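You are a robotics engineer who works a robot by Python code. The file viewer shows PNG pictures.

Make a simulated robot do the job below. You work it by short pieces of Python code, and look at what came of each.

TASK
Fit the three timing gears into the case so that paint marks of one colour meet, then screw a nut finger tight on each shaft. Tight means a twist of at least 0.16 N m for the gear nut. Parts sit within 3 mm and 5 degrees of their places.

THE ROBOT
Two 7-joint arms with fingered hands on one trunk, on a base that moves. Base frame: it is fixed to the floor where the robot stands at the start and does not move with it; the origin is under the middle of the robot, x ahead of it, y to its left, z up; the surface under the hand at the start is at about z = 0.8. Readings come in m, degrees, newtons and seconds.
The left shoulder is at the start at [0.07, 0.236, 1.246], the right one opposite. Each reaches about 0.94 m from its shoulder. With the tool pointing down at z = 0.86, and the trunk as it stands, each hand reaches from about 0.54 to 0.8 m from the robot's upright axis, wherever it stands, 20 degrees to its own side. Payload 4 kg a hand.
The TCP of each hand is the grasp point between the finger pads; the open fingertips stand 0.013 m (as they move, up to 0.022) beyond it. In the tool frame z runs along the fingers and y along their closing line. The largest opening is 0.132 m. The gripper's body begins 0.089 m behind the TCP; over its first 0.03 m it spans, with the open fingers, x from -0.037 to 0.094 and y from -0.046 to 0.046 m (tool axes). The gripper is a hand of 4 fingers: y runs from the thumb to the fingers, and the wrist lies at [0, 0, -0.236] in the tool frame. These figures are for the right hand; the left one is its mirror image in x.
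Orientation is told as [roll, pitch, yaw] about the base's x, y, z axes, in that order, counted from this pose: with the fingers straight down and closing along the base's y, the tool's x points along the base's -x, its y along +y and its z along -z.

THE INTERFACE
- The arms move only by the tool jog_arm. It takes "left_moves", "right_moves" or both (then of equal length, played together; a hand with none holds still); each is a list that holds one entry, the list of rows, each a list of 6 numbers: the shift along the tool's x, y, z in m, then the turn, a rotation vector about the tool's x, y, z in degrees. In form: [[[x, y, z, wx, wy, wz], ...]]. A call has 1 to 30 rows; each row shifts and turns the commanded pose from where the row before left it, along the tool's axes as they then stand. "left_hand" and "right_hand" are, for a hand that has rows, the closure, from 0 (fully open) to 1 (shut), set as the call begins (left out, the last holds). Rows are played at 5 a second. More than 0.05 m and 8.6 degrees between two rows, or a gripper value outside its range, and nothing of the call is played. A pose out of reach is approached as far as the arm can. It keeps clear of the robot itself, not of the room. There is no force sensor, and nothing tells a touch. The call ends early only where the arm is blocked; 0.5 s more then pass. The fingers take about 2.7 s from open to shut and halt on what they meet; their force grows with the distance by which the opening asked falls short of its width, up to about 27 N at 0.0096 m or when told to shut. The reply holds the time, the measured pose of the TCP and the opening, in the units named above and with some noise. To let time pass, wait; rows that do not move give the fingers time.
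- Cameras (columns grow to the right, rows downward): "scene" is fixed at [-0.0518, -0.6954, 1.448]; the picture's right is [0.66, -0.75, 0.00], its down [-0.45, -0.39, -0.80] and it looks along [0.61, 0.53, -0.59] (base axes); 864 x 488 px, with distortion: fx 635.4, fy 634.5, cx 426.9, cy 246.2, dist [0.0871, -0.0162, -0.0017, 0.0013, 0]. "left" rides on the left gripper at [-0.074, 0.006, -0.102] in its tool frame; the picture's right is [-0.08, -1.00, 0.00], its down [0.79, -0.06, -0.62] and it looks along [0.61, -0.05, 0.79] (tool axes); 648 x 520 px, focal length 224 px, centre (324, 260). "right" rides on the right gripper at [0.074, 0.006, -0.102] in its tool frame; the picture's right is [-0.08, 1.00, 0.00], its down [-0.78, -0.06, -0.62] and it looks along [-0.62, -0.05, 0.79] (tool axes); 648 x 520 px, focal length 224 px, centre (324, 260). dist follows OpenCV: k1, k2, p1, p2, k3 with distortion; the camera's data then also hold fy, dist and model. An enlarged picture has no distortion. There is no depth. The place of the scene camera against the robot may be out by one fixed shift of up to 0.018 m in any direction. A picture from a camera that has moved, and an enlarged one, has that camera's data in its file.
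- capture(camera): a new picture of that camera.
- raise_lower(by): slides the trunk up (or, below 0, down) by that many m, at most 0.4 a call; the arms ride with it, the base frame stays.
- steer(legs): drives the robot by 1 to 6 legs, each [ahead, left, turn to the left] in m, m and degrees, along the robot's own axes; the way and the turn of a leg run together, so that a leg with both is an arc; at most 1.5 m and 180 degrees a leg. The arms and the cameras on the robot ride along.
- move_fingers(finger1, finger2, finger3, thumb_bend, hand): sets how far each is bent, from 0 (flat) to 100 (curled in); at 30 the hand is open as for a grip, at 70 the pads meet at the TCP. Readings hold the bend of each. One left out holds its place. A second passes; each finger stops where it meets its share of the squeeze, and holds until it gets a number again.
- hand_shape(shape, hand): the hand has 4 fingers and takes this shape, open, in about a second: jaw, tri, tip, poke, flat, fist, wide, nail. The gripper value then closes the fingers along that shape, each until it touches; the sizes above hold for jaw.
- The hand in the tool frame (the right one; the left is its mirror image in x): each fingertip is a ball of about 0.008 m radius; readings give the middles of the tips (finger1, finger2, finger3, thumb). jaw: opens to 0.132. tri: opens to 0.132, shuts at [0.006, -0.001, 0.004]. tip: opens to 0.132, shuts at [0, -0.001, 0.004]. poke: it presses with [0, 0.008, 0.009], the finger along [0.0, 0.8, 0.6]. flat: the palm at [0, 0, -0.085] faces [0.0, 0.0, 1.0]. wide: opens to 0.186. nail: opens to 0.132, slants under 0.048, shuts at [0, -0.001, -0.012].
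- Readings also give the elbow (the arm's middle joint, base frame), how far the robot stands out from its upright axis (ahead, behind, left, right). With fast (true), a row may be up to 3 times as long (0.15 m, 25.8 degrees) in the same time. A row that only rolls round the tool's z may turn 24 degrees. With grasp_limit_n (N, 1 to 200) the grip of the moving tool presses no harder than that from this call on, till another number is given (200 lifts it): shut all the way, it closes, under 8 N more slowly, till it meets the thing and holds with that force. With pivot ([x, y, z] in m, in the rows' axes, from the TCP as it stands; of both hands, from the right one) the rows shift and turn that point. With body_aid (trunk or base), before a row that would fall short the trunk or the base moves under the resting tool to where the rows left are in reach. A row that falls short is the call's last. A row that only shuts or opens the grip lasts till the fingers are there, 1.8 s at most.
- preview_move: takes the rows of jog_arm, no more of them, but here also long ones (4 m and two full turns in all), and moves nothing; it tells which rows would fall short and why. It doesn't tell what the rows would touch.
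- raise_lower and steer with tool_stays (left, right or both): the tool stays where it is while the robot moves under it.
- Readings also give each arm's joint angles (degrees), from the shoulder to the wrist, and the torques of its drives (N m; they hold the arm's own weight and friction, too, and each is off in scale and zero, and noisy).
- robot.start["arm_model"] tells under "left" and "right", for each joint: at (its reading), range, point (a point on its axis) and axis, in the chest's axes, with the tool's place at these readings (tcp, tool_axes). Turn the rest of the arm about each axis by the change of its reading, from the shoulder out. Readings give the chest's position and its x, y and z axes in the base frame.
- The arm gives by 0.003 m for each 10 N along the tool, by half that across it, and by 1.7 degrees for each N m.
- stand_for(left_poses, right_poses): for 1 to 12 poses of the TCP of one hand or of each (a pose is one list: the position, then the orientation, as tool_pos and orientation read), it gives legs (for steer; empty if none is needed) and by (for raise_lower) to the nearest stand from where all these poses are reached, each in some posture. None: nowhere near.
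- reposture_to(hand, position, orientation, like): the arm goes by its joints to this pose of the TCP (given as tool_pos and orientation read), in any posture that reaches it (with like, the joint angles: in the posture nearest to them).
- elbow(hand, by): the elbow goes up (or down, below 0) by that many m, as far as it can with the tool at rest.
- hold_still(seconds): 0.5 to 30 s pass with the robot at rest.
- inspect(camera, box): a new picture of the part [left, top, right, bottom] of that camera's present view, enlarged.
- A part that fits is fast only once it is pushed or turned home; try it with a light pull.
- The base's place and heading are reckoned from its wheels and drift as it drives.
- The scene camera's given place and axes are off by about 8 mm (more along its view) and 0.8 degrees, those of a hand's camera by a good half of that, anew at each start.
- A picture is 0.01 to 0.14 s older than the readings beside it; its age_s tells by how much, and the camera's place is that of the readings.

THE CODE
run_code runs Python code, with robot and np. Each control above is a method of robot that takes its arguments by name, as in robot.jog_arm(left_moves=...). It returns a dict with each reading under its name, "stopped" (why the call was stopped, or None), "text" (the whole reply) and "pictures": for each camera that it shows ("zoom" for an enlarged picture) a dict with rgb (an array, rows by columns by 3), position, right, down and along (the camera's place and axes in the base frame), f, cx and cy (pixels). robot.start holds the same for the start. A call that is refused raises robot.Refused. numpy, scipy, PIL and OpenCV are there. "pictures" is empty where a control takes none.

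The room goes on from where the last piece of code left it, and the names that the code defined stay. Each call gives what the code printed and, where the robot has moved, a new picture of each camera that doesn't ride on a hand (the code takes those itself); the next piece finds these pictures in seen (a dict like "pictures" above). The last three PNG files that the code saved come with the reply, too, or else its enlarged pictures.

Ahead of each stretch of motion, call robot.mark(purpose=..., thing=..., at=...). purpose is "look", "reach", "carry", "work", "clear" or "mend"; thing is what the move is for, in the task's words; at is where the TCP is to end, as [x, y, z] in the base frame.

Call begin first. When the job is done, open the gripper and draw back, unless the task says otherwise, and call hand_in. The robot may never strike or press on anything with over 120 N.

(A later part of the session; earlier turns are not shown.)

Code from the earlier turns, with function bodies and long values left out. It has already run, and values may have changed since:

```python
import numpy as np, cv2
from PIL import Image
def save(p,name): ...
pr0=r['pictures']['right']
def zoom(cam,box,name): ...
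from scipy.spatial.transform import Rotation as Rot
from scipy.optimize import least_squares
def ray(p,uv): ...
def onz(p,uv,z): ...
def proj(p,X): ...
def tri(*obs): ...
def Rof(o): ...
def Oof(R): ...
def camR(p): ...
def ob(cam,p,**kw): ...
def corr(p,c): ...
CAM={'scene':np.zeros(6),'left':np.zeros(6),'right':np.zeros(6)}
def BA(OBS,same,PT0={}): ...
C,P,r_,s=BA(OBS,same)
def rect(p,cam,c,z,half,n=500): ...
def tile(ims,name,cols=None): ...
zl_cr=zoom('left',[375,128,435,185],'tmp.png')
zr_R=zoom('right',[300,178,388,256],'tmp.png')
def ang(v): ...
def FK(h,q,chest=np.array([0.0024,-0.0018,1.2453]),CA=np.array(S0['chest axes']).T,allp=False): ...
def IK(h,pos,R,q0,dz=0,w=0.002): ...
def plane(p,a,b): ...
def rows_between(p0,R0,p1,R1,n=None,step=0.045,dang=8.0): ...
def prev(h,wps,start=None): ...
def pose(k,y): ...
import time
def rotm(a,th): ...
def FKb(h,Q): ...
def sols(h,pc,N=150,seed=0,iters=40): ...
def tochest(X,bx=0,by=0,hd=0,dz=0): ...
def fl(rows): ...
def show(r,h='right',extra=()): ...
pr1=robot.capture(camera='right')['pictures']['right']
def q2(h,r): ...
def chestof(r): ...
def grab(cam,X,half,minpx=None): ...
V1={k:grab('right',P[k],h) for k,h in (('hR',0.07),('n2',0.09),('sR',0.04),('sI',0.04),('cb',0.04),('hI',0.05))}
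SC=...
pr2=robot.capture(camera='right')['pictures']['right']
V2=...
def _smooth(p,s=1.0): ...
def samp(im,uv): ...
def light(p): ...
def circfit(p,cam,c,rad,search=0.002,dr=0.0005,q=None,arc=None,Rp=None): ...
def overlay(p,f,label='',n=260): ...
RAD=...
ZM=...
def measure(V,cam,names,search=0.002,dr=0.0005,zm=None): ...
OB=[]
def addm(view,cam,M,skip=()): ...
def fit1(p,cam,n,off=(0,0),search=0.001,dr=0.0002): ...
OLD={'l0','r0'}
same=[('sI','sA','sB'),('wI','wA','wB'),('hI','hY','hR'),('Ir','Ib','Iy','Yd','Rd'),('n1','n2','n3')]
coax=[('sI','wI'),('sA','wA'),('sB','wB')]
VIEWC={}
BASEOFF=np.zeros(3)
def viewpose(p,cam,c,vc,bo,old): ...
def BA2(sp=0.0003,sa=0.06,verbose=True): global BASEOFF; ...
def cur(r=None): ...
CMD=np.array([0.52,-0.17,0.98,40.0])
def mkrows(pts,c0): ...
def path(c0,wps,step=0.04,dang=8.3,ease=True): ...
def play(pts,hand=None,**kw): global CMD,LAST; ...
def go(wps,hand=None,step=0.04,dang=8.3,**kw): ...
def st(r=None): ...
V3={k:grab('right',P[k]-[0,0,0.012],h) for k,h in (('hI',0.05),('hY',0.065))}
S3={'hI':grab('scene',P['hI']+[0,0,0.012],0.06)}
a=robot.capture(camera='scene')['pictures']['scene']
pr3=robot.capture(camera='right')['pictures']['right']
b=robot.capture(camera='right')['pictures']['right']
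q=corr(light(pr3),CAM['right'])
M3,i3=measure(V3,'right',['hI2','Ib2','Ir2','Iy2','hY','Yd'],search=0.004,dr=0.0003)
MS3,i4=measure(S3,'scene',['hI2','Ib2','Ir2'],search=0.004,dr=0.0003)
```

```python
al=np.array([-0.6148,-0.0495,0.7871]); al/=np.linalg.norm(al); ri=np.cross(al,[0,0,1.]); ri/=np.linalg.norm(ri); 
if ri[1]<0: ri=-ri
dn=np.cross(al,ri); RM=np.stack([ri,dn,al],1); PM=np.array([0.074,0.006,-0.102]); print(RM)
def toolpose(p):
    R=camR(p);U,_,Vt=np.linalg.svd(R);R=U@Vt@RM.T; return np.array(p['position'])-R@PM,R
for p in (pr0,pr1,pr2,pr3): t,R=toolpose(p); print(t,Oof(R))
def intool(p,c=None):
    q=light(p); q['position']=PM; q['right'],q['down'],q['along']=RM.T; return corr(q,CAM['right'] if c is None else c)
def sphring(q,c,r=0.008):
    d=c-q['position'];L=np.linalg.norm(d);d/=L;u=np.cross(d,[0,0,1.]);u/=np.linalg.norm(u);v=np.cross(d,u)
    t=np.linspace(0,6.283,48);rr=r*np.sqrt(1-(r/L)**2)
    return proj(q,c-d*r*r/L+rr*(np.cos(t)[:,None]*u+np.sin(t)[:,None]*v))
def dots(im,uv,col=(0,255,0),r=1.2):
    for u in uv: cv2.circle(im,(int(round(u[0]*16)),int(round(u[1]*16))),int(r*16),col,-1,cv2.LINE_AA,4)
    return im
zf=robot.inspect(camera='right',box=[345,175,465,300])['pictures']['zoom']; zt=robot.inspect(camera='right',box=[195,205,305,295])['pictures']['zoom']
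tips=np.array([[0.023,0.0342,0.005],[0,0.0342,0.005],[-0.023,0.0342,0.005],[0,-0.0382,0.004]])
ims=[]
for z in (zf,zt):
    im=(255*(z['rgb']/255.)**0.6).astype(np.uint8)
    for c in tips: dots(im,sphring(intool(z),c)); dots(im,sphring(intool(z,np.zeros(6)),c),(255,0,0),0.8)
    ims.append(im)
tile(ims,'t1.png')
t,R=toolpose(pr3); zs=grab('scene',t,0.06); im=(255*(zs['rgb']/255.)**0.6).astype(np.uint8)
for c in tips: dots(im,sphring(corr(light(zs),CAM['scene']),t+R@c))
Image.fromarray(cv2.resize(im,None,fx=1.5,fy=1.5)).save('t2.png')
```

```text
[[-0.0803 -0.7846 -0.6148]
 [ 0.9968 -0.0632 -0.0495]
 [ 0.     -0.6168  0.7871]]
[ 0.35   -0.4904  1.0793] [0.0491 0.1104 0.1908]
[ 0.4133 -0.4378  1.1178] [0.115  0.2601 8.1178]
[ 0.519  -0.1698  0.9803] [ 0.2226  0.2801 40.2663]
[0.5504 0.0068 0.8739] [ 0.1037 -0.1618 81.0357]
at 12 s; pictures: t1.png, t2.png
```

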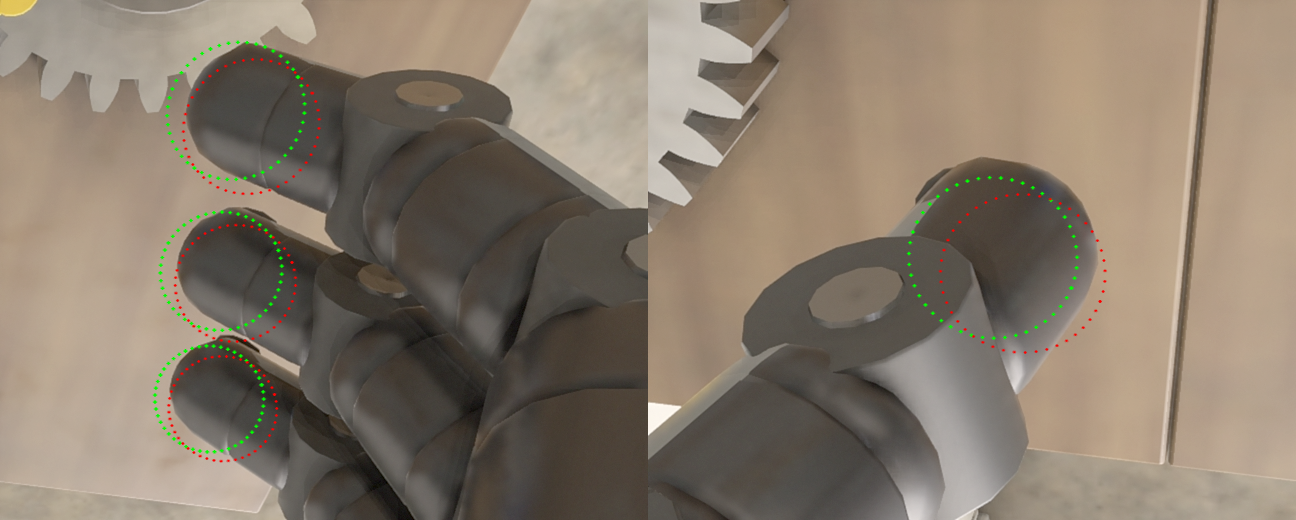

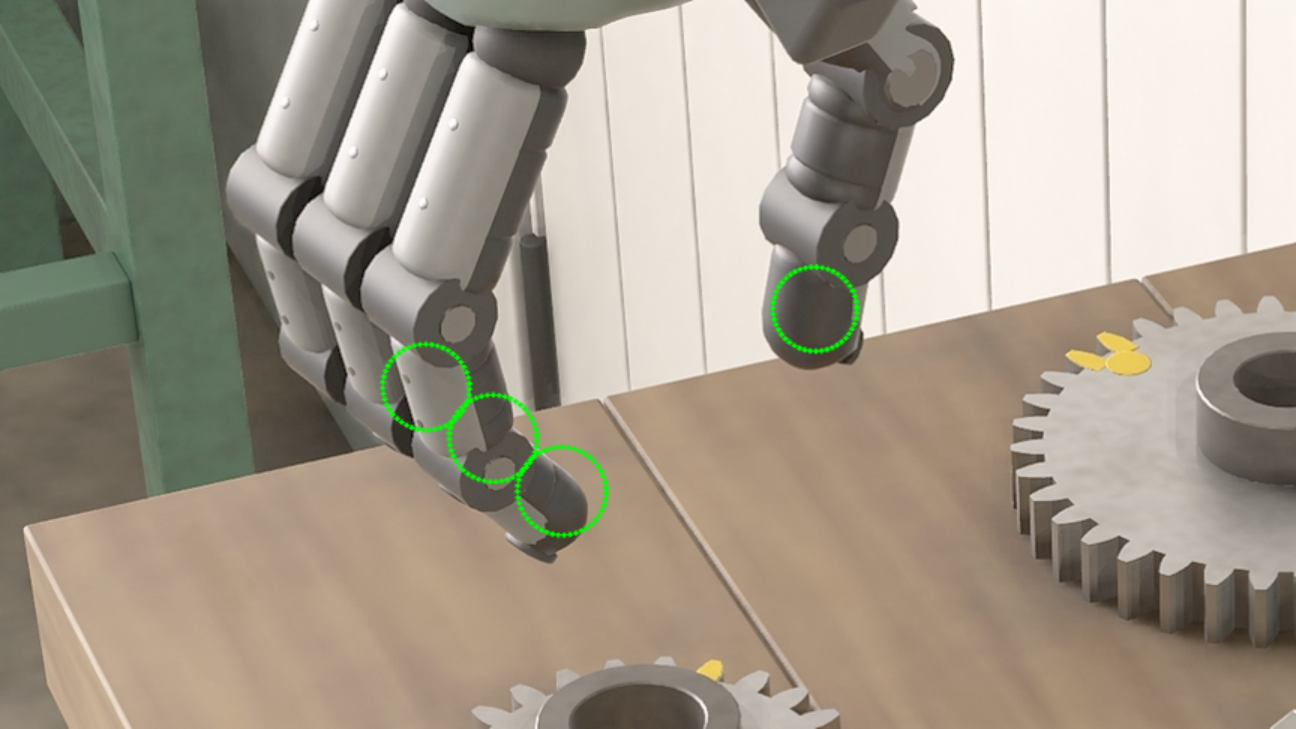

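```python
def sphfit(p,q,c,arc,r=0.008,search=0.004,dr=0.0008):
    # fit a ball outline; arc in picture degrees (0 = right, 90 = down)
    d=c-q['position'];L=np.linalg.norm(d);d=d/L
    u=q['right']-d*(q['right']@d);u/=np.linalg.norm(u);v=np.cross(d,u)
    pp=dict(rgb=(255*(p['rgb']/255.)**0.6).astype(np.uint8))
    f=circfit(pp,None,c,r,search,dr,q=q,arc=arc,Rp=np.stack([u,v,d],1)); return pp,f
ims=[];TF={}
for nm,z,c,arc in (('f1',zf,tips[0],(100,285)),('f2',zf,tips[1],(100,265)),('f3',zf,tips[2],(100,255)),('th',zt,tips[3],(235,385))):
    pp,f=sphfit(z,intool(z),c,arc); TF[nm]=(z,f); ims.append(overlay(pp,f,nm)); print(nm,(f['c']-c)*1e3,f['r']*1e3,f['score'])
qs=corr(light(zs),CAM['scene'])
for nm,c,arc in (('f1',tips[0],(-50,60)),('th',tips[3],(70,200))):
    pp,f=sphfit(zs,qs,t+R@c,arc,search=0.005); ims.append(overlay(pp,f,nm)); print(nm,f['r'],f['score'])
    z,f0=TF[nm]; X,e=tri((qs,f['uv']),(corr(light(z),CAM['right']),f0['uv'])); print('  tri in tool',R.T@(X-t),e)
tile(ims,'t1.png')
```

```text
f1 [ 0.1696  1.804  -0.3707] 7.509724146722103 0.6732590198516846
f2 [ 0.6734  2.1608 -0.0814] 7.794298114095507 0.7056156396865845
f3 [1.0277 2.0194 0.4164] 7.637656937520058 0.6958795785903931
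th [0.4348 1.096  0.7763] 8.799955351378435 0.5403905510902405
f1 0.0072001938420778065 0.7405915260314941
  tri in tool [0.0215 0.0369 0.0088] [0.3, 0.3]
th 0.00879966185979495 0.7843967080116272
  tri in tool [-0.0018 -0.0382  0.0078] [0.3, 0.3]
at 12 s; pictures: t1.png
```

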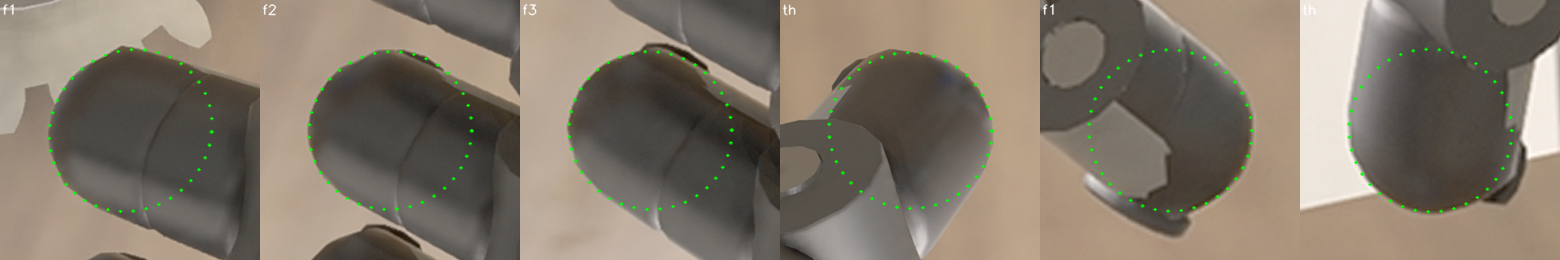

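```python
TIPOB=[]  # (view, hand pic, cam, pic, uv, tip in tool, id)
for nm,c in zip(('f1','f2','f3','th'),tips): TIPOB.append(('v3',light(pr3),'right',light(TF[nm][0]),TF[nm][1]['uv'],c,nm+'v3'))
for nm,c,arc,rr in (('f1',tips[0],(-50,60),0.0075),('th',tips[3],(70,200),0.009)):
    pp,f=sphfit(zs,qs,t+R@(c+[-0.0015,0.001,0.0035]),arc,r=rr,search=0.002,dr=0.0003); TIPOB.append(('v3',light(pr3),'scene',light(zs),f['uv'],c,nm+'v3'))
DIST=[('sI','sA',0.093),('sI','sB',0.093)]
def BA2(sp=0.0005,sa=0.06,verbose=True):
    global BASEOFF
    names=sorted({o[3] for o in OB}); views=sorted({o[0] for o in OB if o[1]!='scene'}); cams=['scene','left','right']
    vi={};
    for k,o in enumerate(OB): vi.setdefault(o[0],[]).append(k)
    ni=np.array([names.index(o[3]) for o in OB]); F=np.array([o[2]['f'] for o in OB]); XY=np.array([[(o[4][0]-o[2]['cx'])/o[2]['f'],(o[4][1]-o[2]['cy'])/o[2]['f']] for o in OB])
    tid=sorted({o[6] for o in TIPOB}); nt=len(tid)*3
    x0=np.r_[np.concatenate([CAM[c] for c in cams]),BASEOFF,np.concatenate([VIEWC.get(v,np.zeros(6)) for v in views]),np.ravel([P[n] for n in names]),np.zeros(nt)]
    nv=len(views)
    def un(x): return {c:x[6*i:6*i+6] for i,c in enumerate(cams)},x[18:21],{v:x[21+6*i:27+6*i] for i,v in enumerate(views)},x[21+6*nv:len(x)-nt].reshape(-1,3)
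    def res(x):
        C,bo,VC,X=un(x); E=np.zeros((len(OB),2)); TD=dict(zip(tid,x[len(x)-nt:].reshape(-1,3)))
        for v,ks in vi.items():
            o=OB[ks[0]]; pos,R=viewpose(o[2],o[1],C[o[1]],VC.get(v),bo,v in OLD)
            Y=(X[ni[ks]]-pos)@R; d=Y[:,2:]
            E[ks]=(Y[:,:2]/d-XY[ks])*d/np.hypot(0.00008,0.5*d/F[ks,None])
        r=[E.ravel(),C['scene'][:3]/0.012,C['scene'][3:]/np.radians(0.6),bo/[0.004,0.004,0.005]]
        for c in ('left','right'): r+=[C[c][:3]/0.003,C[c][3:]/np.radians(0.35)]
        for v in views: r+=[VC[v][:3]/sp,VC[v][3:]/np.radians(sa)]
        PP=dict(zip(names,X))
        for g in same:
            g=[a for a in g if a in PP]; r.append([(PP[a][2]-PP[g[0]][2])/0.0001 for a in g[1:]])
        for a,b in coax:
            if a in PP and b in PP: r.append((PP[a]-PP[b])[:2]/0.00005)
        for v,hp,cam,p,uv,c,i in TIPOB:
            pos,R=viewpose(hp,'right',np.zeros(6),VC[v],bo,False); Rt=R@RM.T; Xw=pos+Rt@(c+TD[i]-PM)
            pos,R=viewpose(p,cam,C[cam],VC[v] if cam=='right' else None,bo,False); Y=(Xw-pos)@R
            r.append((Y[:2]/Y[2]-(uv-[p['cx'],p['cy']])/p['f'])*Y[2]/0.0004)
        r.append(x[len(x)-nt:]/0.0007)
        return np.concatenate(r)
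    s=least_squares(res,x0,x_scale=0.001,loss='soft_l1',f_scale=2)
    C,bo,VC,X=un(s.x); CAM.update(C); BASEOFF=bo; VIEWC.update(VC); P.update(zip(names,X.copy()))
    sd=np.sqrt(np.diag(np.linalg.inv(s.jac.T@s.jac)))
    E=s.fun[:2*len(OB)].reshape(-1,2)
    print('rms',np.sqrt(np.mean(E**2)),'base',bo*[1e3,1e3,57.3])
    for i,c in enumerate(cams): print(c,np.round(C[c][:3]*1000,2),np.round(np.degrees(C[c][3:]),2),'sd',np.round(sd[6*i:6*i+3]*1e3,2),np.round(np.degrees(sd[6*i+3:6*i+6]),2))
    if verbose:
        for v in views: print(v,np.round(VC[v][:3]*1e3,2),np.round(np.degrees(VC[v][3:]),3))
        for i,n in enumerate(names):
            if verbose is True or n in verbose: print(n,P[n],np.round(sd[21+6*nv+3*i:24+6*nv+3*i]*1e3,2))
        print('tips',np.round(s.x[len(s.x)-nt:]*1e3,1))
    for o,e in zip(OB,E):
        if np.abs(e).max()>3: print('outlier',o[0],o[3],e)
BA2(verbose=('hI2','Ib2','sI','wI','hY','hR','n1','cdot'))
```

```text
rms 0.5045726281144086 base [-1.5124  0.6967  0.007 ]
scene [ 2.77 15.67 -0.39] [-0.57  0.9  -0.5 ] sd [1.83 1.04 1.72] [0.06 0.11 0.09]
left [-0.51  5.3  -1.62] [-0.08  0.13  0.29] sd [1.25 1.29 1.14] [0.14 0.11 0.13]
right [ 0.21  1.84 -0.18] [-0.26  0.12  0.12] sd [0.47 0.45 0.78] [0.09 0.09 0.11]
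l0 [-0.06  0.01  0.1 ] [-0.008  0.002 -0.004]
r0 [ 0.04  0.   -0.17] [-0.031  0.015 -0.001]
v1 [-0.01  0.39  0.37] [ 0.045 -0.012 -0.02 ]
v2 [ 0.51 -0.05  0.38] [ 0.01  -0.036  0.023]
v3 [-0.46 -0.32 -0.79] [-0.026  0.022  0.001]
Ib2 [ 0.51   -0.0575  0.814 ] [0.62 0.64 0.92]
cdot [ 0.4824 -0.2039  0.826 ] [0.62 0.58 0.92]
hI2 [ 0.5137 -0.0283  0.8274] [0.63 0.66 0.91]
hR [ 0.4742 -0.4637  0.8274] [0.97 0.8  0.91]
hY [ 0.6853 -0.0367  0.8274] [0.88 0.9  0.91]
n1 [ 0.3827 -0.329   0.8212] [0.71 0.65 0.94]
sI [ 0.5272 -0.2234  0.8516] [0.67 0.62 0.88]
wI [ 0.5272 -0.2234  0.8112] [0.67 0.62 0.93]
tips [-0.4  0.7  0.7 -0.   0.6 -0.2  0.1  0.4 -0.   0.4 -1.1 -0.2]
at 12 s; pictures: none, as the robot has not moved
```

```python
def tcp_for(X,yaw,off,z):
    # TCP such that the point X lies at tool offset off (x,y)
    R=Rof([0,0,yaw]); p=np.array([X[0],X[1],0])-R@[off[0],off[1],0]; return np.array([p[0],p[1],z,yaw])
g=tcp_for(P['hI2'],82,(0,-0.0015),0.8285)
robot.mark(purpose='reach',thing='idler timing gear',at=list(map(float,g[:3])))
up=g+[0,0,0.04,0]
r=go([up,up,g+[0,0,0.025,0],g],step=0.018); st()
```

```text
t 13.4 cmd [ 0.5122 -0.0281  0.8285 82.    ] meas [0.5121, -0.0275, 0.8287] [0.2, -0.1, 82.1] w 0.0577 
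  tips [[0.0227, 0.0369, 0.0065], [-0.0007, 0.037, 0.006], [-0.0223, 0.0369, 0.0058], [-0.0004, -0.0389, 0.004]] bend [52.0, 52.0, 52.0, 52.0] 
  q [97.3, 16.6, -127.9, 96.1, -53.5, 3.4, 4.0] tau [15.11, -0.72, 9.74, -0.92, -0.1, -0.04, -0.1]
at 13 s; pictures: scene
```

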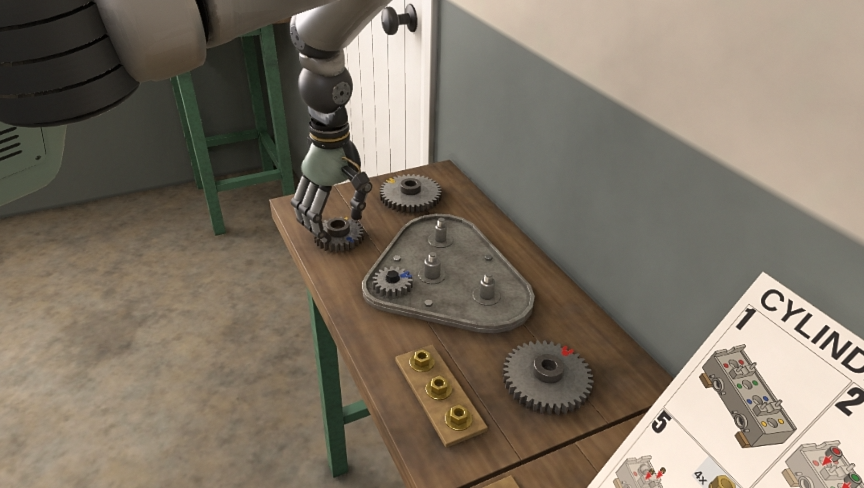

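```python
V4={'hI2':grab('right',P['hI2']-[0,0,0.012],0.055)}; S4={'hI2':grab('scene',P['hI2']-[0,0,0.005],0.05)}
save(V4['hI2'],'t1.png'); save(S4['hI2'],'t2.png'); t,R=toolpose(V4['hI2']); print(t,Oof(R))
M4,i3=measure(V4,'right',['hI2','Ib2'],search=0.002,dr=0.0003); tile(i3,'t3.png')
```

```text
[ 0.5119 -0.0282  0.8303] [ 0.2667 -0.1156 82.366 ]
hI2 [ 0.07 -2.24] r 12.58 s 0.23
Ib2 [0.9  1.18] r 4.58 s 0.13
at 13 s; pictures: t1.png, t2.png, t3.png
```

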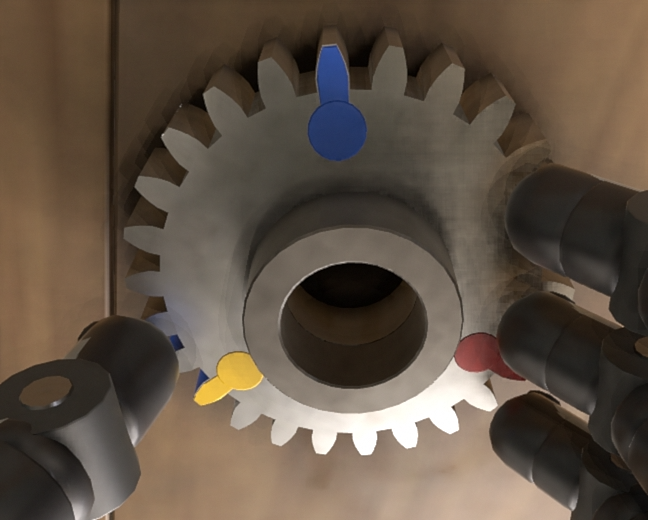

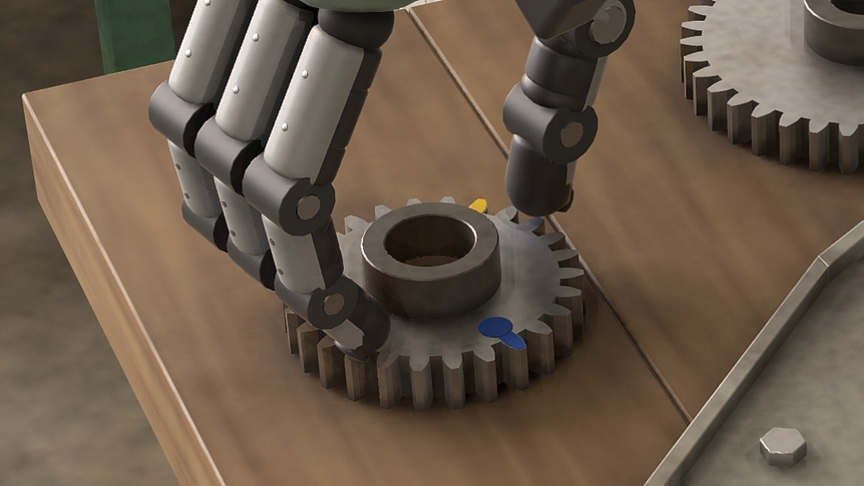

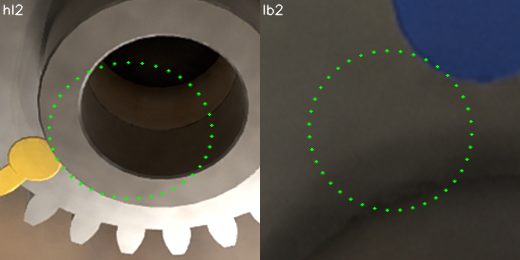

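```python
q=corr(light(V4['hI2']),CAM['right'])
for n,o,uv in (('hI3','hI',(353,323)),('Ib3','Ib',(337,130)),('Iy3','Iy',(240,370))):
    P[n]=onz(q,uv,P[o][2]); RAD[n]=RAD[o]; ZM[n]='hI2'; print(n,P[n])
M4,i3=measure(V4,'right',['hI3','Ib3','Iy3'],search=0.002,dr=0.0003); MS4,i4=measure(S4,'scene',['hI3','Ib3'],search=0.003,dr=0.0003)
addm('v4','right',M4); addm('sc','scene',MS4); same[2]+=('hI3',); same[3]+=('Ib3','Iy3')
tips=np.array([[0.023,0.0369,0.006],[0,0.0369,0.006],[-0.023,0.0369,0.006],[0,-0.0389,0.004]])
TIPOB=[]; ims=i3+i4; t,R=toolpose(V4['hI2']); z=V4['hI2']; zs=S4['hI2']; qs=corr(light(zs),CAM['scene'])
for nm,c,arc,rr in (('f1',tips[0],(100,285),0.0076),('f2',tips[1],(100,265),0.0076),('f3',tips[2],(100,255),0.0076),('th',tips[3],(235,385),0.009)):
    pp,f=sphfit(z,intool(z),c,arc,r=rr,search=0.002,dr=0.0003); ims.append(overlay(pp,f,nm)); print(nm,(f['c']-c)*1e3,f['r']*1e3)
    TIPOB.append(('v4',light(z),'right',light(z),f['uv'],c,nm+'v4'))
for nm,c,arc,rr in (('f1',tips[0],(-50,60),0.0076),('th',tips[3],(70,200),0.009)):
    pp,f=sphfit(zs,qs,t+R@c,arc,r=rr,search=0.003,dr=0.0003); ims.append(overlay(pp,f,nm)); print(nm,(f['c']-t-R@c)*1e3); TIPOB.append(('v4',light(z),'scene',light(zs),f['uv'],c,nm+'v4'))
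tile(ims,'t1.png',6)
BA2(verbose=('hI3','Ib3','sI','wI','hY','hR','n1','cdot'))
print('hub in tool',R.T@(P['hI3']-t))
```

```text
hI3 [ 0.5077 -0.0347  0.8274]
Ib3 [ 0.5043 -0.0628  0.814 ]
Iy3 [ 0.5337 -0.0206  0.814 ]
hI3 [0.27 1.31] r 12.73 s 0.76
Ib3 [0.07 0.08] r 4.81 s 0.51
Iy3 [0.61 0.32] r 4.56 s 0.56
hI3 [0.12 0.66] r 12.47 s 0.7
Ib3 [-0.1  -0.41] r 4.83 s 0.56
f1 [-0.7943 -0.0143 -0.3569] 7.833957320430813
f2 [-0.531  -0.2885 -0.2717] 7.813927987862618
f3 [-0.2181 -0.4641 -0.0601] 7.83444983141914
th [0.1544 0.1133 0.1521] 9.299917323750966
f1 [-0.6029  0.0492 -0.4694]
th [-0.9459 -0.4914 -1.4837]
rms 0.4891863860053276 base [-1.4632  0.7294 -0.0019]
scene [ 1.53 15.58 -0.1 ] [-0.56  0.96 -0.48] sd [1.81 1.04 1.62] [0.05 0.11 0.09]
left [-0.15  6.04 -1.54] [-0.07  0.1   0.34] sd [1.21 1.26 1.14] [0.14 0.11 0.13]
right [ 0.56  1.51 -0.96] [-0.27  0.08  0.17] sd [0.41 0.44 0.81] [0.09 0.09 0.11]
l0 [-0.07 -0.    0.11] [-0.008  0.001 -0.005]
r0 [ 0.05  0.01 -0.17] [-0.03   0.013  0.   ]
v1 [-0.01  0.36  0.35] [ 0.043 -0.011 -0.025]
v2 [ 0.65 -0.12  0.52] [ 0.007 -0.046  0.016]
v3 [-0.42 -0.22 -0.4 ] [-0.022  0.031  0.005]
v4 [-0.12 -0.01 -0.36] [-0.006  0.008  0.003]
Ib3 [ 0.5037 -0.0637  0.815 ] [0.51 0.58 0.79]
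cdot [ 0.4818 -0.2042  0.8269] [0.56 0.54 0.81]
hI3 [ 0.5073 -0.0346  0.8284] [0.52 0.6  0.78]
hR [ 0.4733 -0.4636  0.8284] [0.96 0.74 0.79]
hY [ 0.6847 -0.0373  0.8284] [0.77 0.87 0.79]
n1 [ 0.382  -0.329   0.8221] [0.69 0.6  0.83]
sI [ 0.5265 -0.2236  0.8525] [0.61 0.59 0.78]
wI [ 0.5265 -0.2236  0.8122] [0.61 0.59 0.81]
tips [-0.3  0.4 -0.2 -0.2  0.1 -0.1 -0.  -0.   0.   0.2  0.2  0.7]
hub in tool [0.007  0.0037 0.0019]
at 13 s; pictures: t1.png
```

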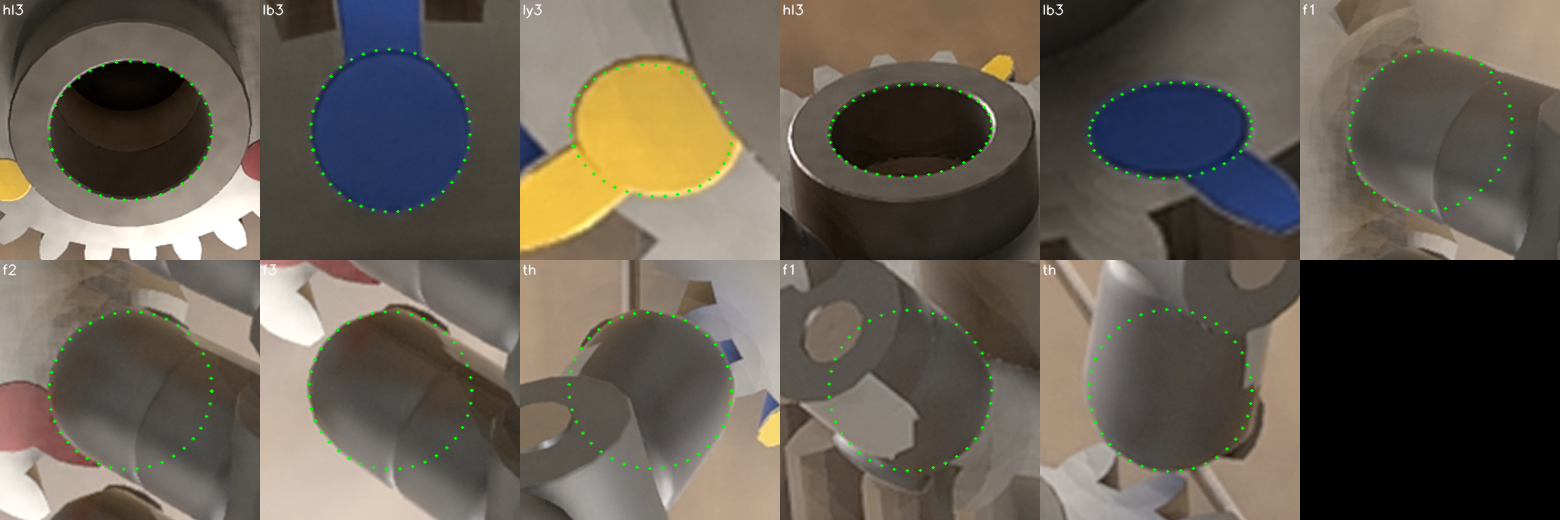

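```python
def hub_now(X,rad,search=0.003,half=0.055):
    p=grab('right',np.array(X)-[0,0,0.012],half); f=circfit(p,'right',X,rad,search,0.0003); t,R=toolpose(p); return p,f,R.T@(f['c']-t)
g=CMD+np.r_[Rof([0,0,82])@[0.0068,0.005,0],0]
robot.mark(purpose='reach',thing='idler timing gear',at=list(map(float,g[:3])))
r=play([g]); st()
p,f,h=hub_now(P['hI3'],0.0125); print(f['c'],f['score'],h)
if f['score']>0.6 and abs(h[0])<0.002 and abs(h[1]+0.0015)<0.003:
    r=play([g],hand=1.0); st()
```

```text
t 14.4 cmd [ 0.5064 -0.0342  0.8285 82.    ] meas [0.5051, -0.0355, 0.8297] [0.2, -0.1, 82.1] w 0.0577 
  tips [[0.0227, 0.0369, 0.0065], [-0.0007, 0.037, 0.006], [-0.0223, 0.0369, 0.0058], [-0.0004, -0.0389, 0.004]] bend [52.0, 52.0, 52.0, 52.0] 
  q [97.5, 17.8, -128.1, 98.1, -53.5, 2.3, 4.4] tau [15.8, -1.16, 10.53, -0.47, -0.04, -0.06, 0.06]
[ 0.5068 -0.0359  0.8284] 0.7756712436676025 [ 0.0011 -0.0013  0.0004]
t 15.9 cmd [ 0.5064 -0.0342  0.8285 82.    ] meas [0.5051, -0.0355, 0.8299] [0.2, -0.1, 82.1] w 0.03 
  tips [[0.0225, 0.0171, 0.0046], [0.0001, 0.0232, 0.0059], [-0.0237, 0.0157, 0.0045], [-0.0004, -0.0288, 0.0037]] bend [65.0, 60.0, 65.0, 59.0] 
  q [97.5, 17.8, -128.0, 98.0, -53.6, 2.4, 4.4] tau [15.3, -0.46, 10.03, -0.66, 0.08, -0.05, 0.05]
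at 16 s; pictures: scene, 123_zoom.png
```

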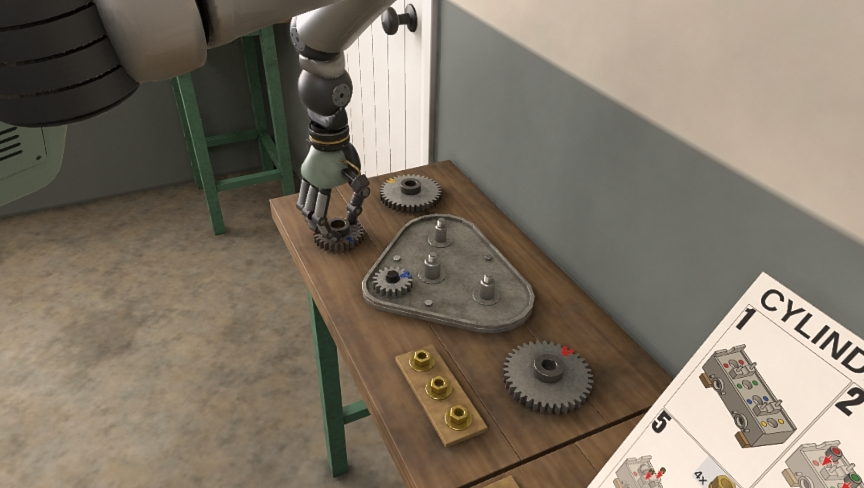

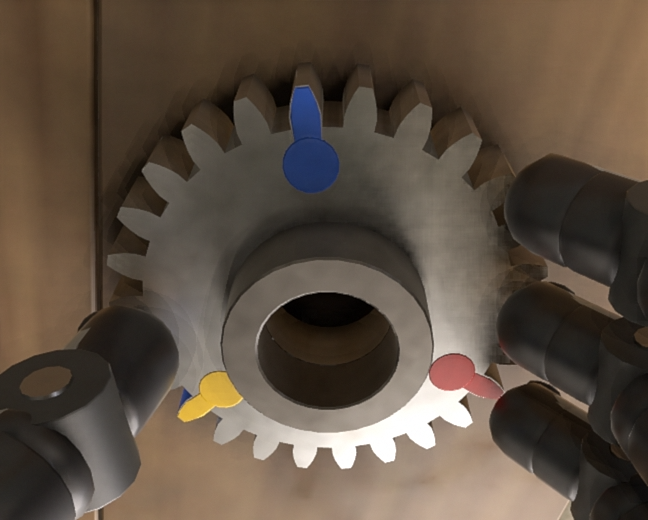

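```python
p,f,h=hub_now(P['hI3'],0.0125); print(f['c'],f['score'],h); save(p,'t1.png'); save(grab('scene',P['hI3'],0.05),'t2.png')
```

```text
[ 0.5069 -0.0359  0.8284] 0.7699568867683411 [ 0.0011 -0.0013  0.0006]
at 16 s; pictures: t1.png, t2.png
```

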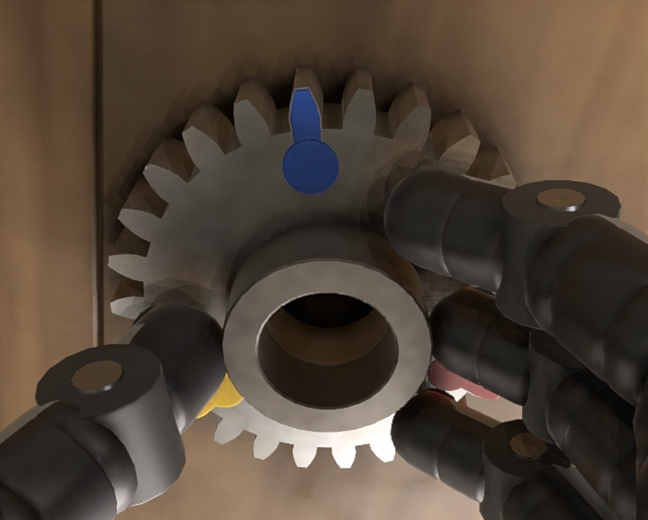

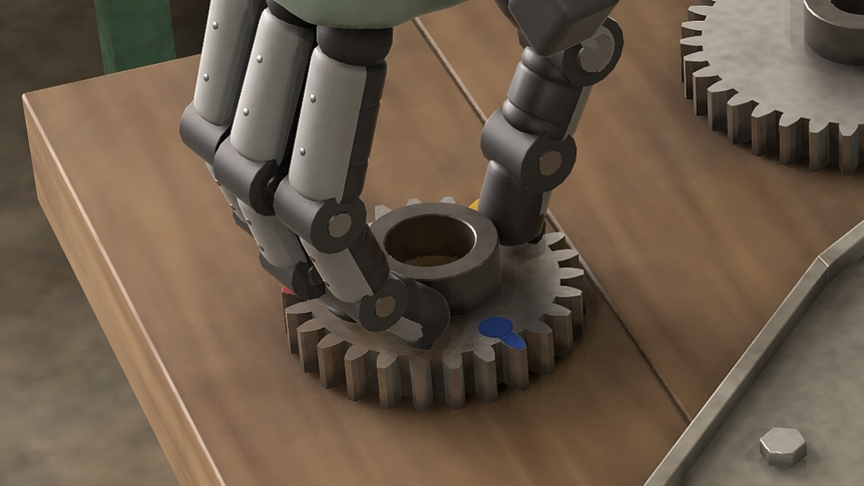

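```python
def outline(N,gap,w=(0.00235,0.0022,0.0019,0.0009),m=0.003):
    r=N*m/2; rr=np.array([r-1.25*m,r-0.5*m,r+0.1*m,r+m]); pts=[];nr=[]
    for k in range(N):
        a=2*np.pi*(k+(0.5 if gap else 0))/N; Rz=np.array([[np.cos(a),-np.sin(a)],[np.sin(a),np.cos(a)]])
        L=[];Nn=[]
        for s in (1,-1):
            for i in range(3):
                p0=np.array([rr[i],s*w[i]]);p1=np.array([rr[i+1],s*w[i+1]]);d=p1-p0;n=s*np.array([-d[1],d[0]])/np.linalg.norm(d)
                for u in (0.3,0.7): L.append(p0+u*d);Nn.append(n)
        for y in (-0.0004,0.0004): L.append([rr[3],y]);Nn.append([1,0])
        for da in (-0.012,0,0.012):
            b=np.pi/N+da*0.036/rr[0]; L.append([rr[0]*np.cos(b),rr[0]*np.sin(b)]);Nn.append([np.cos(b),np.sin(b)])
        pts+=list(np.array(L)@Rz.T);nr+=list(np.array(Nn)@Rz.T)
    z=np.zeros((len(pts),1)); return np.hstack([pts,z]),np.hstack([nr,z])
def circ(c,r,n=60):
    t=np.linspace(0,2*np.pi,n,endpoint=False);U=np.stack([np.cos(t),np.sin(t),0*t],1);return np.array(c)+r*U,U
def edgefit(views,model,c,R,free=(0,1,5),iters=(8,5,3,2.5,2.5),vis=None,prior=None):
    """views: [(pic,q)], model: (points,normals) in the part frame; nearest strong edge along each normal, robust least squares"""
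    Pm,Nm=model; c=np.array(c,float); R=R.copy(); free=list(free)
    for w in iters:
        D=[]
        for vi_,(p,q) in enumerate(views):
            im=_smooth(p); X=c+Pm@R.T; uv=proj(q,X); uv2=proj(q,X+np.cross([0,0,1.],Nm)@R.T*1e-4) if Nm.shape[1]==3 else None
            tg=uv2-uv; tg/=np.linalg.norm(tg,axis=1)[:,None]; n=np.stack([tg[:,1],-tg[:,0]],1)
            s=np.arange(-w-0.5,w+0.51,0.5); S=samp(im,(uv[:,None]+s[None,:,None]*n[:,None]).reshape(-1,2)).reshape(len(uv),len(s),3)
            G=np.linalg.norm(S[:,2:]-S[:,:-2],axis=2); s=s[1:-1]
            k=(G*np.exp(-0.5*(s/(w*0.9))**2)).argmax(1); H,W=im.shape[:2]
            ok=(k>0)&(k<len(s)-1)&(uv[:,0]>3)&(uv[:,0]<W-4)&(uv[:,1]>3)&(uv[:,1]<H-4); k=np.clip(k,1,len(s)-2); i=np.arange(len(k))
            a,b,d=G[i,k-1],G[i,k],G[i,k+1]; ok&=(b>=a)&(b>=d)&(b>3.0); off=s[k]+0.25*(a-d)/np.minimum(a-2*b+d,-1e-6)
            if vis is not None: ok&=vis(q,X)
            D.append((q,ok,uv+np.clip(off,-w,w)[:,None]*n,n,np.sqrt(b/(b+12))))
        def res(x):
            d=np.zeros(6);d[free]=x; X=c+d[:3]*1e-3+Pm@(Rot.from_rotvec(np.radians(d[3:])).as_matrix()@R).T
            return np.concatenate([(((proj(q,X[ok])-e[ok])*n[ok]).sum(1)*wt[ok]) for q,ok,e,n,wt in D])
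        s=least_squares(res,np.zeros(len(free)),loss='cauchy',f_scale=max(0.5,w/5))
        d=np.zeros(6);d[free]=s.x; c=c+d[:3]*1e-3; R=Rot.from_rotvec(np.radians(d[3:])).as_matrix()@R
    return dict(c=c,R=R,e=Rot.from_matrix(R).as_euler('xyz',degrees=True),n=len(s.fun),med=float(np.median(np.abs(s.fun))),X=c+Pm@R.T)
def Rz(a): return Rot.from_euler('z',a,degrees=True).as_matrix()
def camq(p,cam,view=None):
    q=light(p); pos,R=viewpose(p,cam,CAM[cam],VIEWC.get(view),BASEOFF,view in OLD); q['position']=pos; q['right'],q['down'],q['along']=R.T; return q
def drawfit(p,q,f): return dots(p['rgb'].copy(),proj(q,f['X']),r=0.9)
ZF=P['hI3'][2]-0.014
mC=outline(18,True); mI=outline(26,False); m36=outline(36,True)
cC=P['sI']+0.066*np.array([np.cos(np.radians(156.4)),np.sin(np.radians(156.4)),0]); cC[2]=P['cdot'][2]-0.0004
vs=[(V2['cb'],camq(V2['cb'],'right','v2')),(SC['cb'],camq(SC['cb'],'scene')),(zl_cr,camq(zl_cr,'left','l0'))]
for v in vs: f=edgefit([v],mC,cC,Rz(-25)); print(f['c'],f['e'],f['n'],f['med'])
fC=edgefit(vs,mC,cC,Rz(-25),free=(0,1,2,5)); print('crank',fC['c'],fC['e'],fC['med'],'to idler',ang(P['sI']-fC['c']),np.linalg.norm((P['sI']-fC['c'])[:2]))
vY=[(V3['hY'],camq(V3['hY'],'right','v3')),(V2['hY'],camq(V2['hY'],'right','v2')),(SC['hY'],camq(SC['hY'],'scene'))]
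fY=edgefit(vY,m36,np.r_[P['hY'][:2],ZF],Rz(91.8),free=(0,1,2,5)); print('Y',fY['c'],fY['e'],fY['med'],P['hY'])
vR=[(V1['hR'],camq(V1['hR'],'right','v1')),(zr_R,camq(zr_R,'right','r0')),(SC['hR'],camq(SC['hR'],'scene'))]
fR=edgefit(vR,m36,np.r_[P['hR'][:2],ZF],Rz(1.2),free=(0,1,2,5)); print('R',fR['c'],fR['e'],fR['med'],P['hR'])
vI=[(V4['hI2'],camq(V4['hI2'],'right','v4')),(S4['hI2'],camq(S4['hI2'],'scene'))]
fI=edgefit(vI,mI,np.r_[P['hI3'][:2],ZF],Rz(-97),free=(0,1,2,5)); print('I',fI['c'],fI['e'],fI['med'],P['hI3'])
tile([drawfit(*vs[0],fC),drawfit(*vY[0],fY),drawfit(*vI[0],fI)],'t1.png')
```

```text
[ 0.4662 -0.1972  0.8265] [  0.       0.     -24.1065] 162 0.35401125363526664
[ 0.4664 -0.1971  0.8265] [  0.       0.     -23.7532] 227 0.4458706838416724
[ 0.4661 -0.1975  0.8265] [  0.       0.     -23.7115] 154 0.44613231296014216
crank [ 0.4662 -0.1973  0.8268] [  0.       0.     -23.7635] 0.474944883765264 to idler -23.59877356764296 0.06583754740679423
Y [ 0.6848 -0.0375  0.8146] [ 0.      0.     91.3829] 0.461904586399866 [ 0.6847 -0.0373  0.8284]
R [ 0.4735 -0.4637  0.8145] [0.     0.     1.5637] 0.39167429536950904 [ 0.4733 -0.4636  0.8284]
I [ 0.5073 -0.0347  0.8146] [  0.       0.     -97.0545] 0.47616707820006104 [ 0.5073 -0.0346  0.8284]
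at 16 s; pictures: t1.png
```

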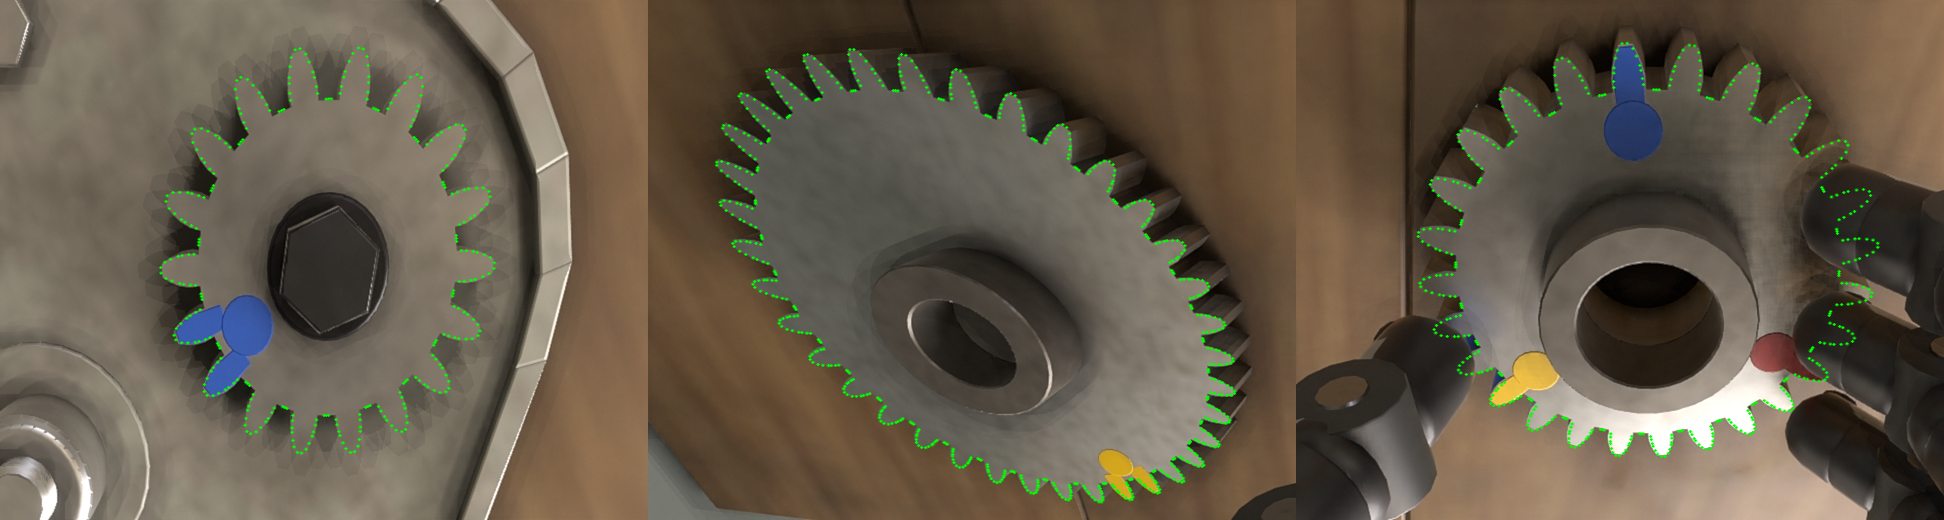

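```python
g=tcp_for(P['sI'],-24.5,(0.001,-0.0013),0.890)
robot.mark(purpose='carry',thing='idler timing gear',at=[float(g[0]),float(g[1]),0.841])
c=CMD.copy()
pts=[c+[0,0,0.004,0],c+[0,0,0.014,0]]
pts+=path(pts[-1],[c+[0,0,0.085,-10],g+[0,0.04,0.03,25],g],step=0.03,dang=8.3)
r=play(pts); st()
```

```text
t 19.8 cmd [  0.5279  -0.2229   0.89   -24.5   ] meas [0.5281, -0.2235, 0.8894] [0.0, 0.1, -24.9] w 0.0 
  tips [[0.0226, -0.0091, -0.0007], [-0.0003, 0.0098, 0.0067], [-0.023, -0.0087, -0.0001], [-0.0005, 0.0001, 0.0002]] bend [78.0, 68.0, 77.0, 74.0] 
  q [102.0, 49.9, -121.5, 106.7, -66.4, 1.1, 87.7] tau [13.8, -2.33, 11.5, -0.15, 0.03, -0.05, -0.06]
at 20 s; pictures: scene
```

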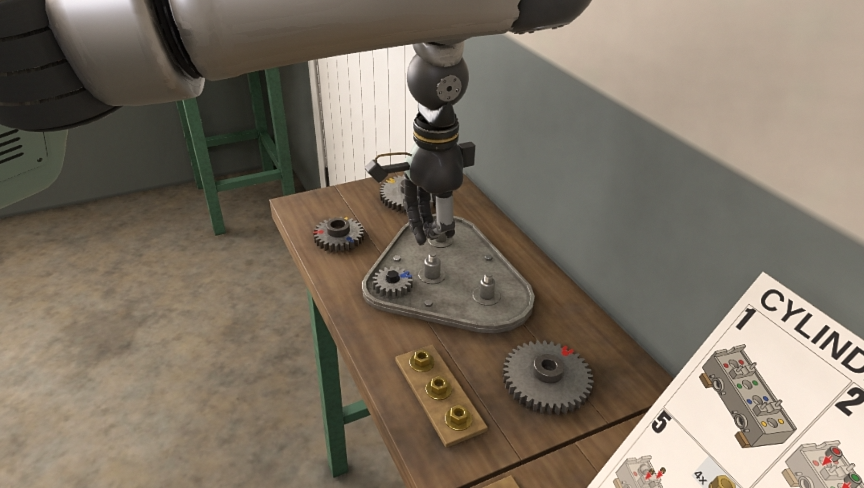

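```python
pr5=robot.capture(camera='right')['pictures']['right']; save(pr5,'t1.png'); t,R=toolpose(pr5); print(t,Oof(R))
gc=t+R@[0.001,-0.0013,0.0144]
V5={'g':grab('right',gc,0.052),'cb':grab('right',fC['c'],0.036),'sA':grab('right',P['sA']-[0,0,0.02],0.04),'sB':grab('right',P['sB']-[0,0,0.02],0.04)}
S5={'g':grab('scene',gc-[0,0,0.015],0.06)}
tile([v['rgb'] for v in V5.values()],'t2.png',2); save(S5['g'],'t3.png')
```

```text
[ 0.5277 -0.2231  0.8906] [  0.0494   0.129  -24.6091]
at 22 s; pictures: t1.png, t2.png, t3.png
```

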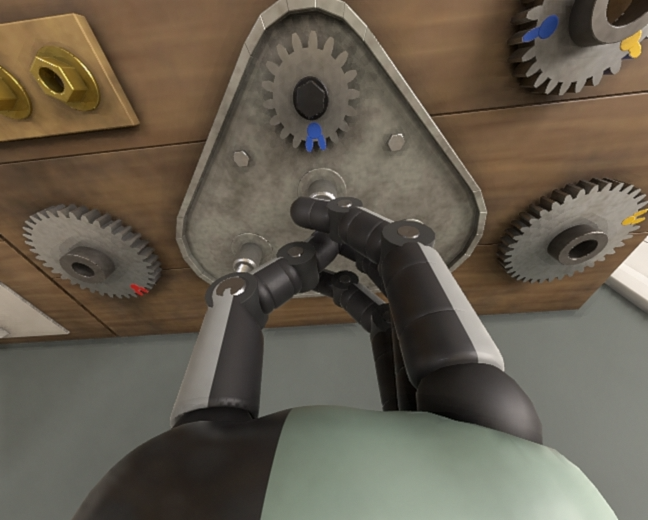

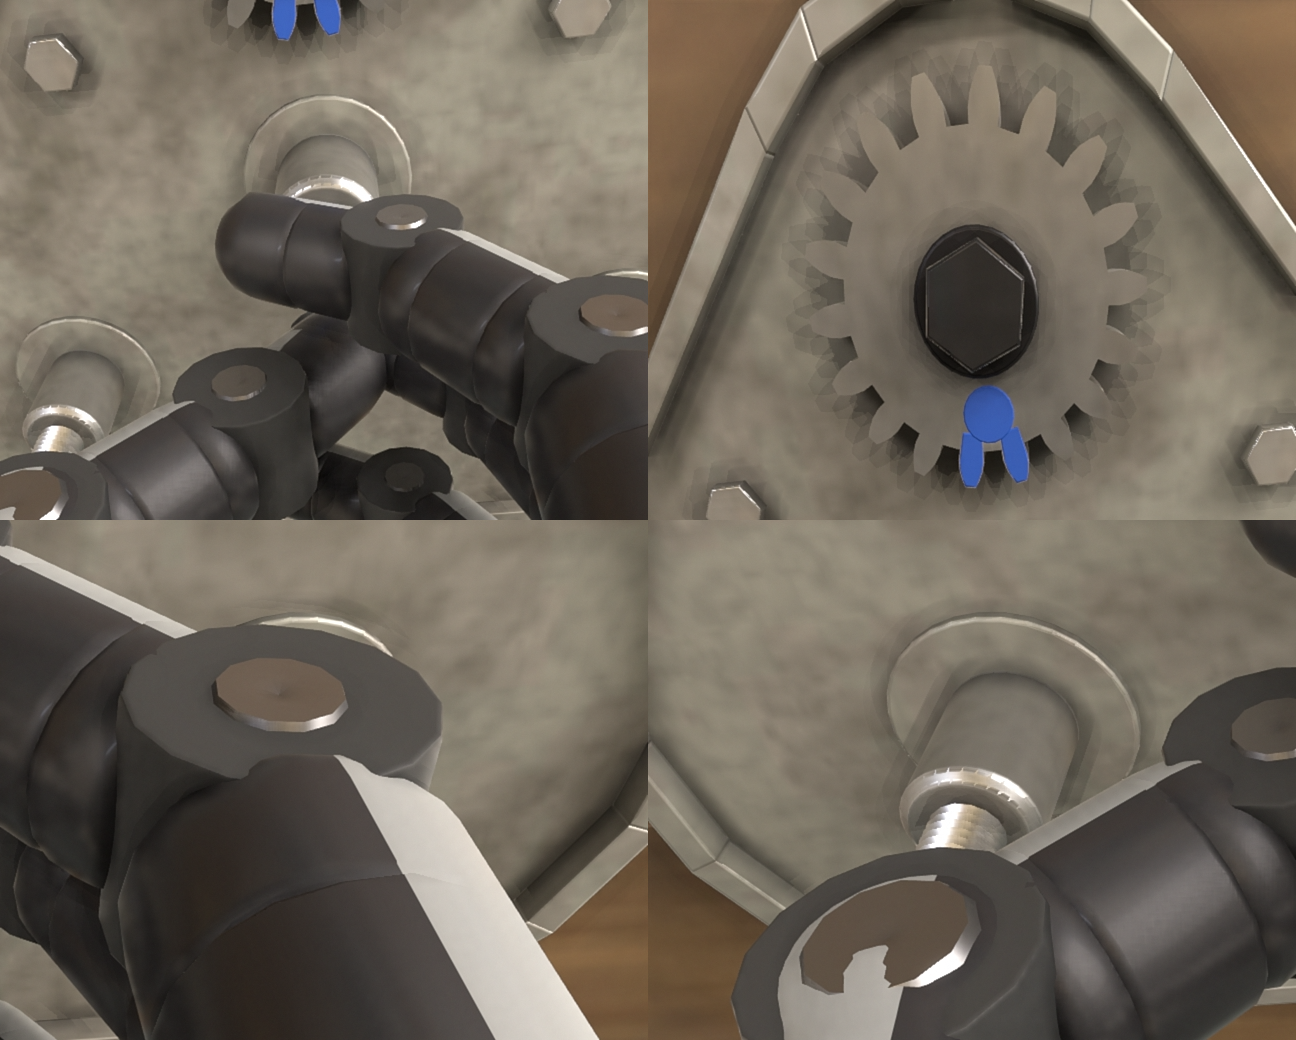

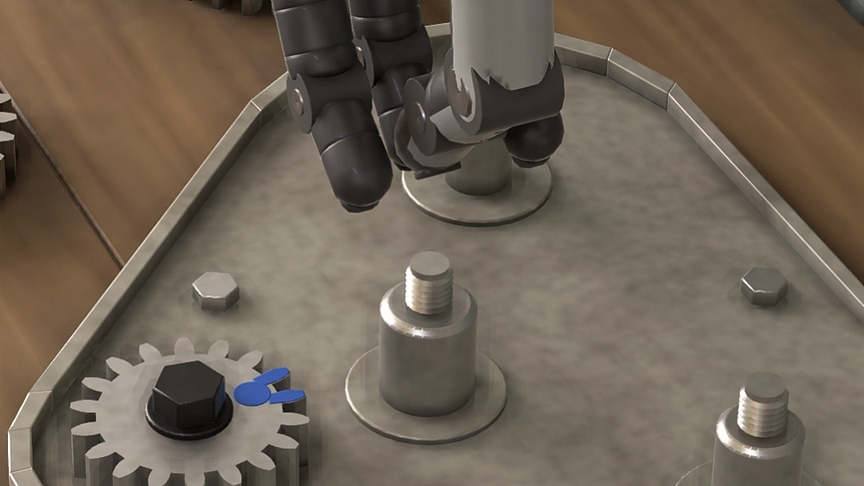

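```python
S5['I']=grab('scene',P['hI3']-[0,0,0.008],0.05)
vI=[(S5['I'],camq(S5['I'],'scene'))]
f=circfit(S5['I'],'scene',P['hI3'],0.0125,0.005,0.0002); print(f['c'],f['score'])
fI=edgefit(vI,mI,np.r_[f['c'][:2],ZF],Rz(-97)); print(fI['c'],fI['e'],fI['med'])
Image.fromarray(drawfit(*vI[0],fI)).save('t1.png')
V5['sI']=V5['g']; V5['hY']=grab('right',P['hY']-[0,0,0.012],0.065); V5['hR']=grab('right',P['hR']-[0,0,0.012],0.065); V5['n1']=grab('right',P['n1']-[0,0,0.005],0.025)
M5,i5=measure(V5,'right',['cdot','wI','wB','hY','Yd','hR','Rd','n1'],search=0.002,dr=0.0002); tile(i5,'t2.png',4)
```

```text
[ 0.5072 -0.0348  0.8284] 0.7127222418785095
[ 0.5076 -0.0346  0.8144] [  0.       0.     -97.0082] 0.36931485189496716
cdot [0.35 0.43] r 4.77 s 0.57
wI [0.24 0.43] r 20.75 s 0.41
wB [-0.02  0.9 ] r 20.79 s 0.47
hY [-0.96 -0.9 ] r 10.8 s 0.63
Yd [-0.68 -0.95] r 4.78 s 0.6
hR [0.11 3.19] r 9.3 s 0.59
Rd [-0.54  3.27] r 4.6 s 0.55
n1 [1.   1.21] r 6.18 s 0.68
at 25 s; pictures: t1.png, t2.png
```

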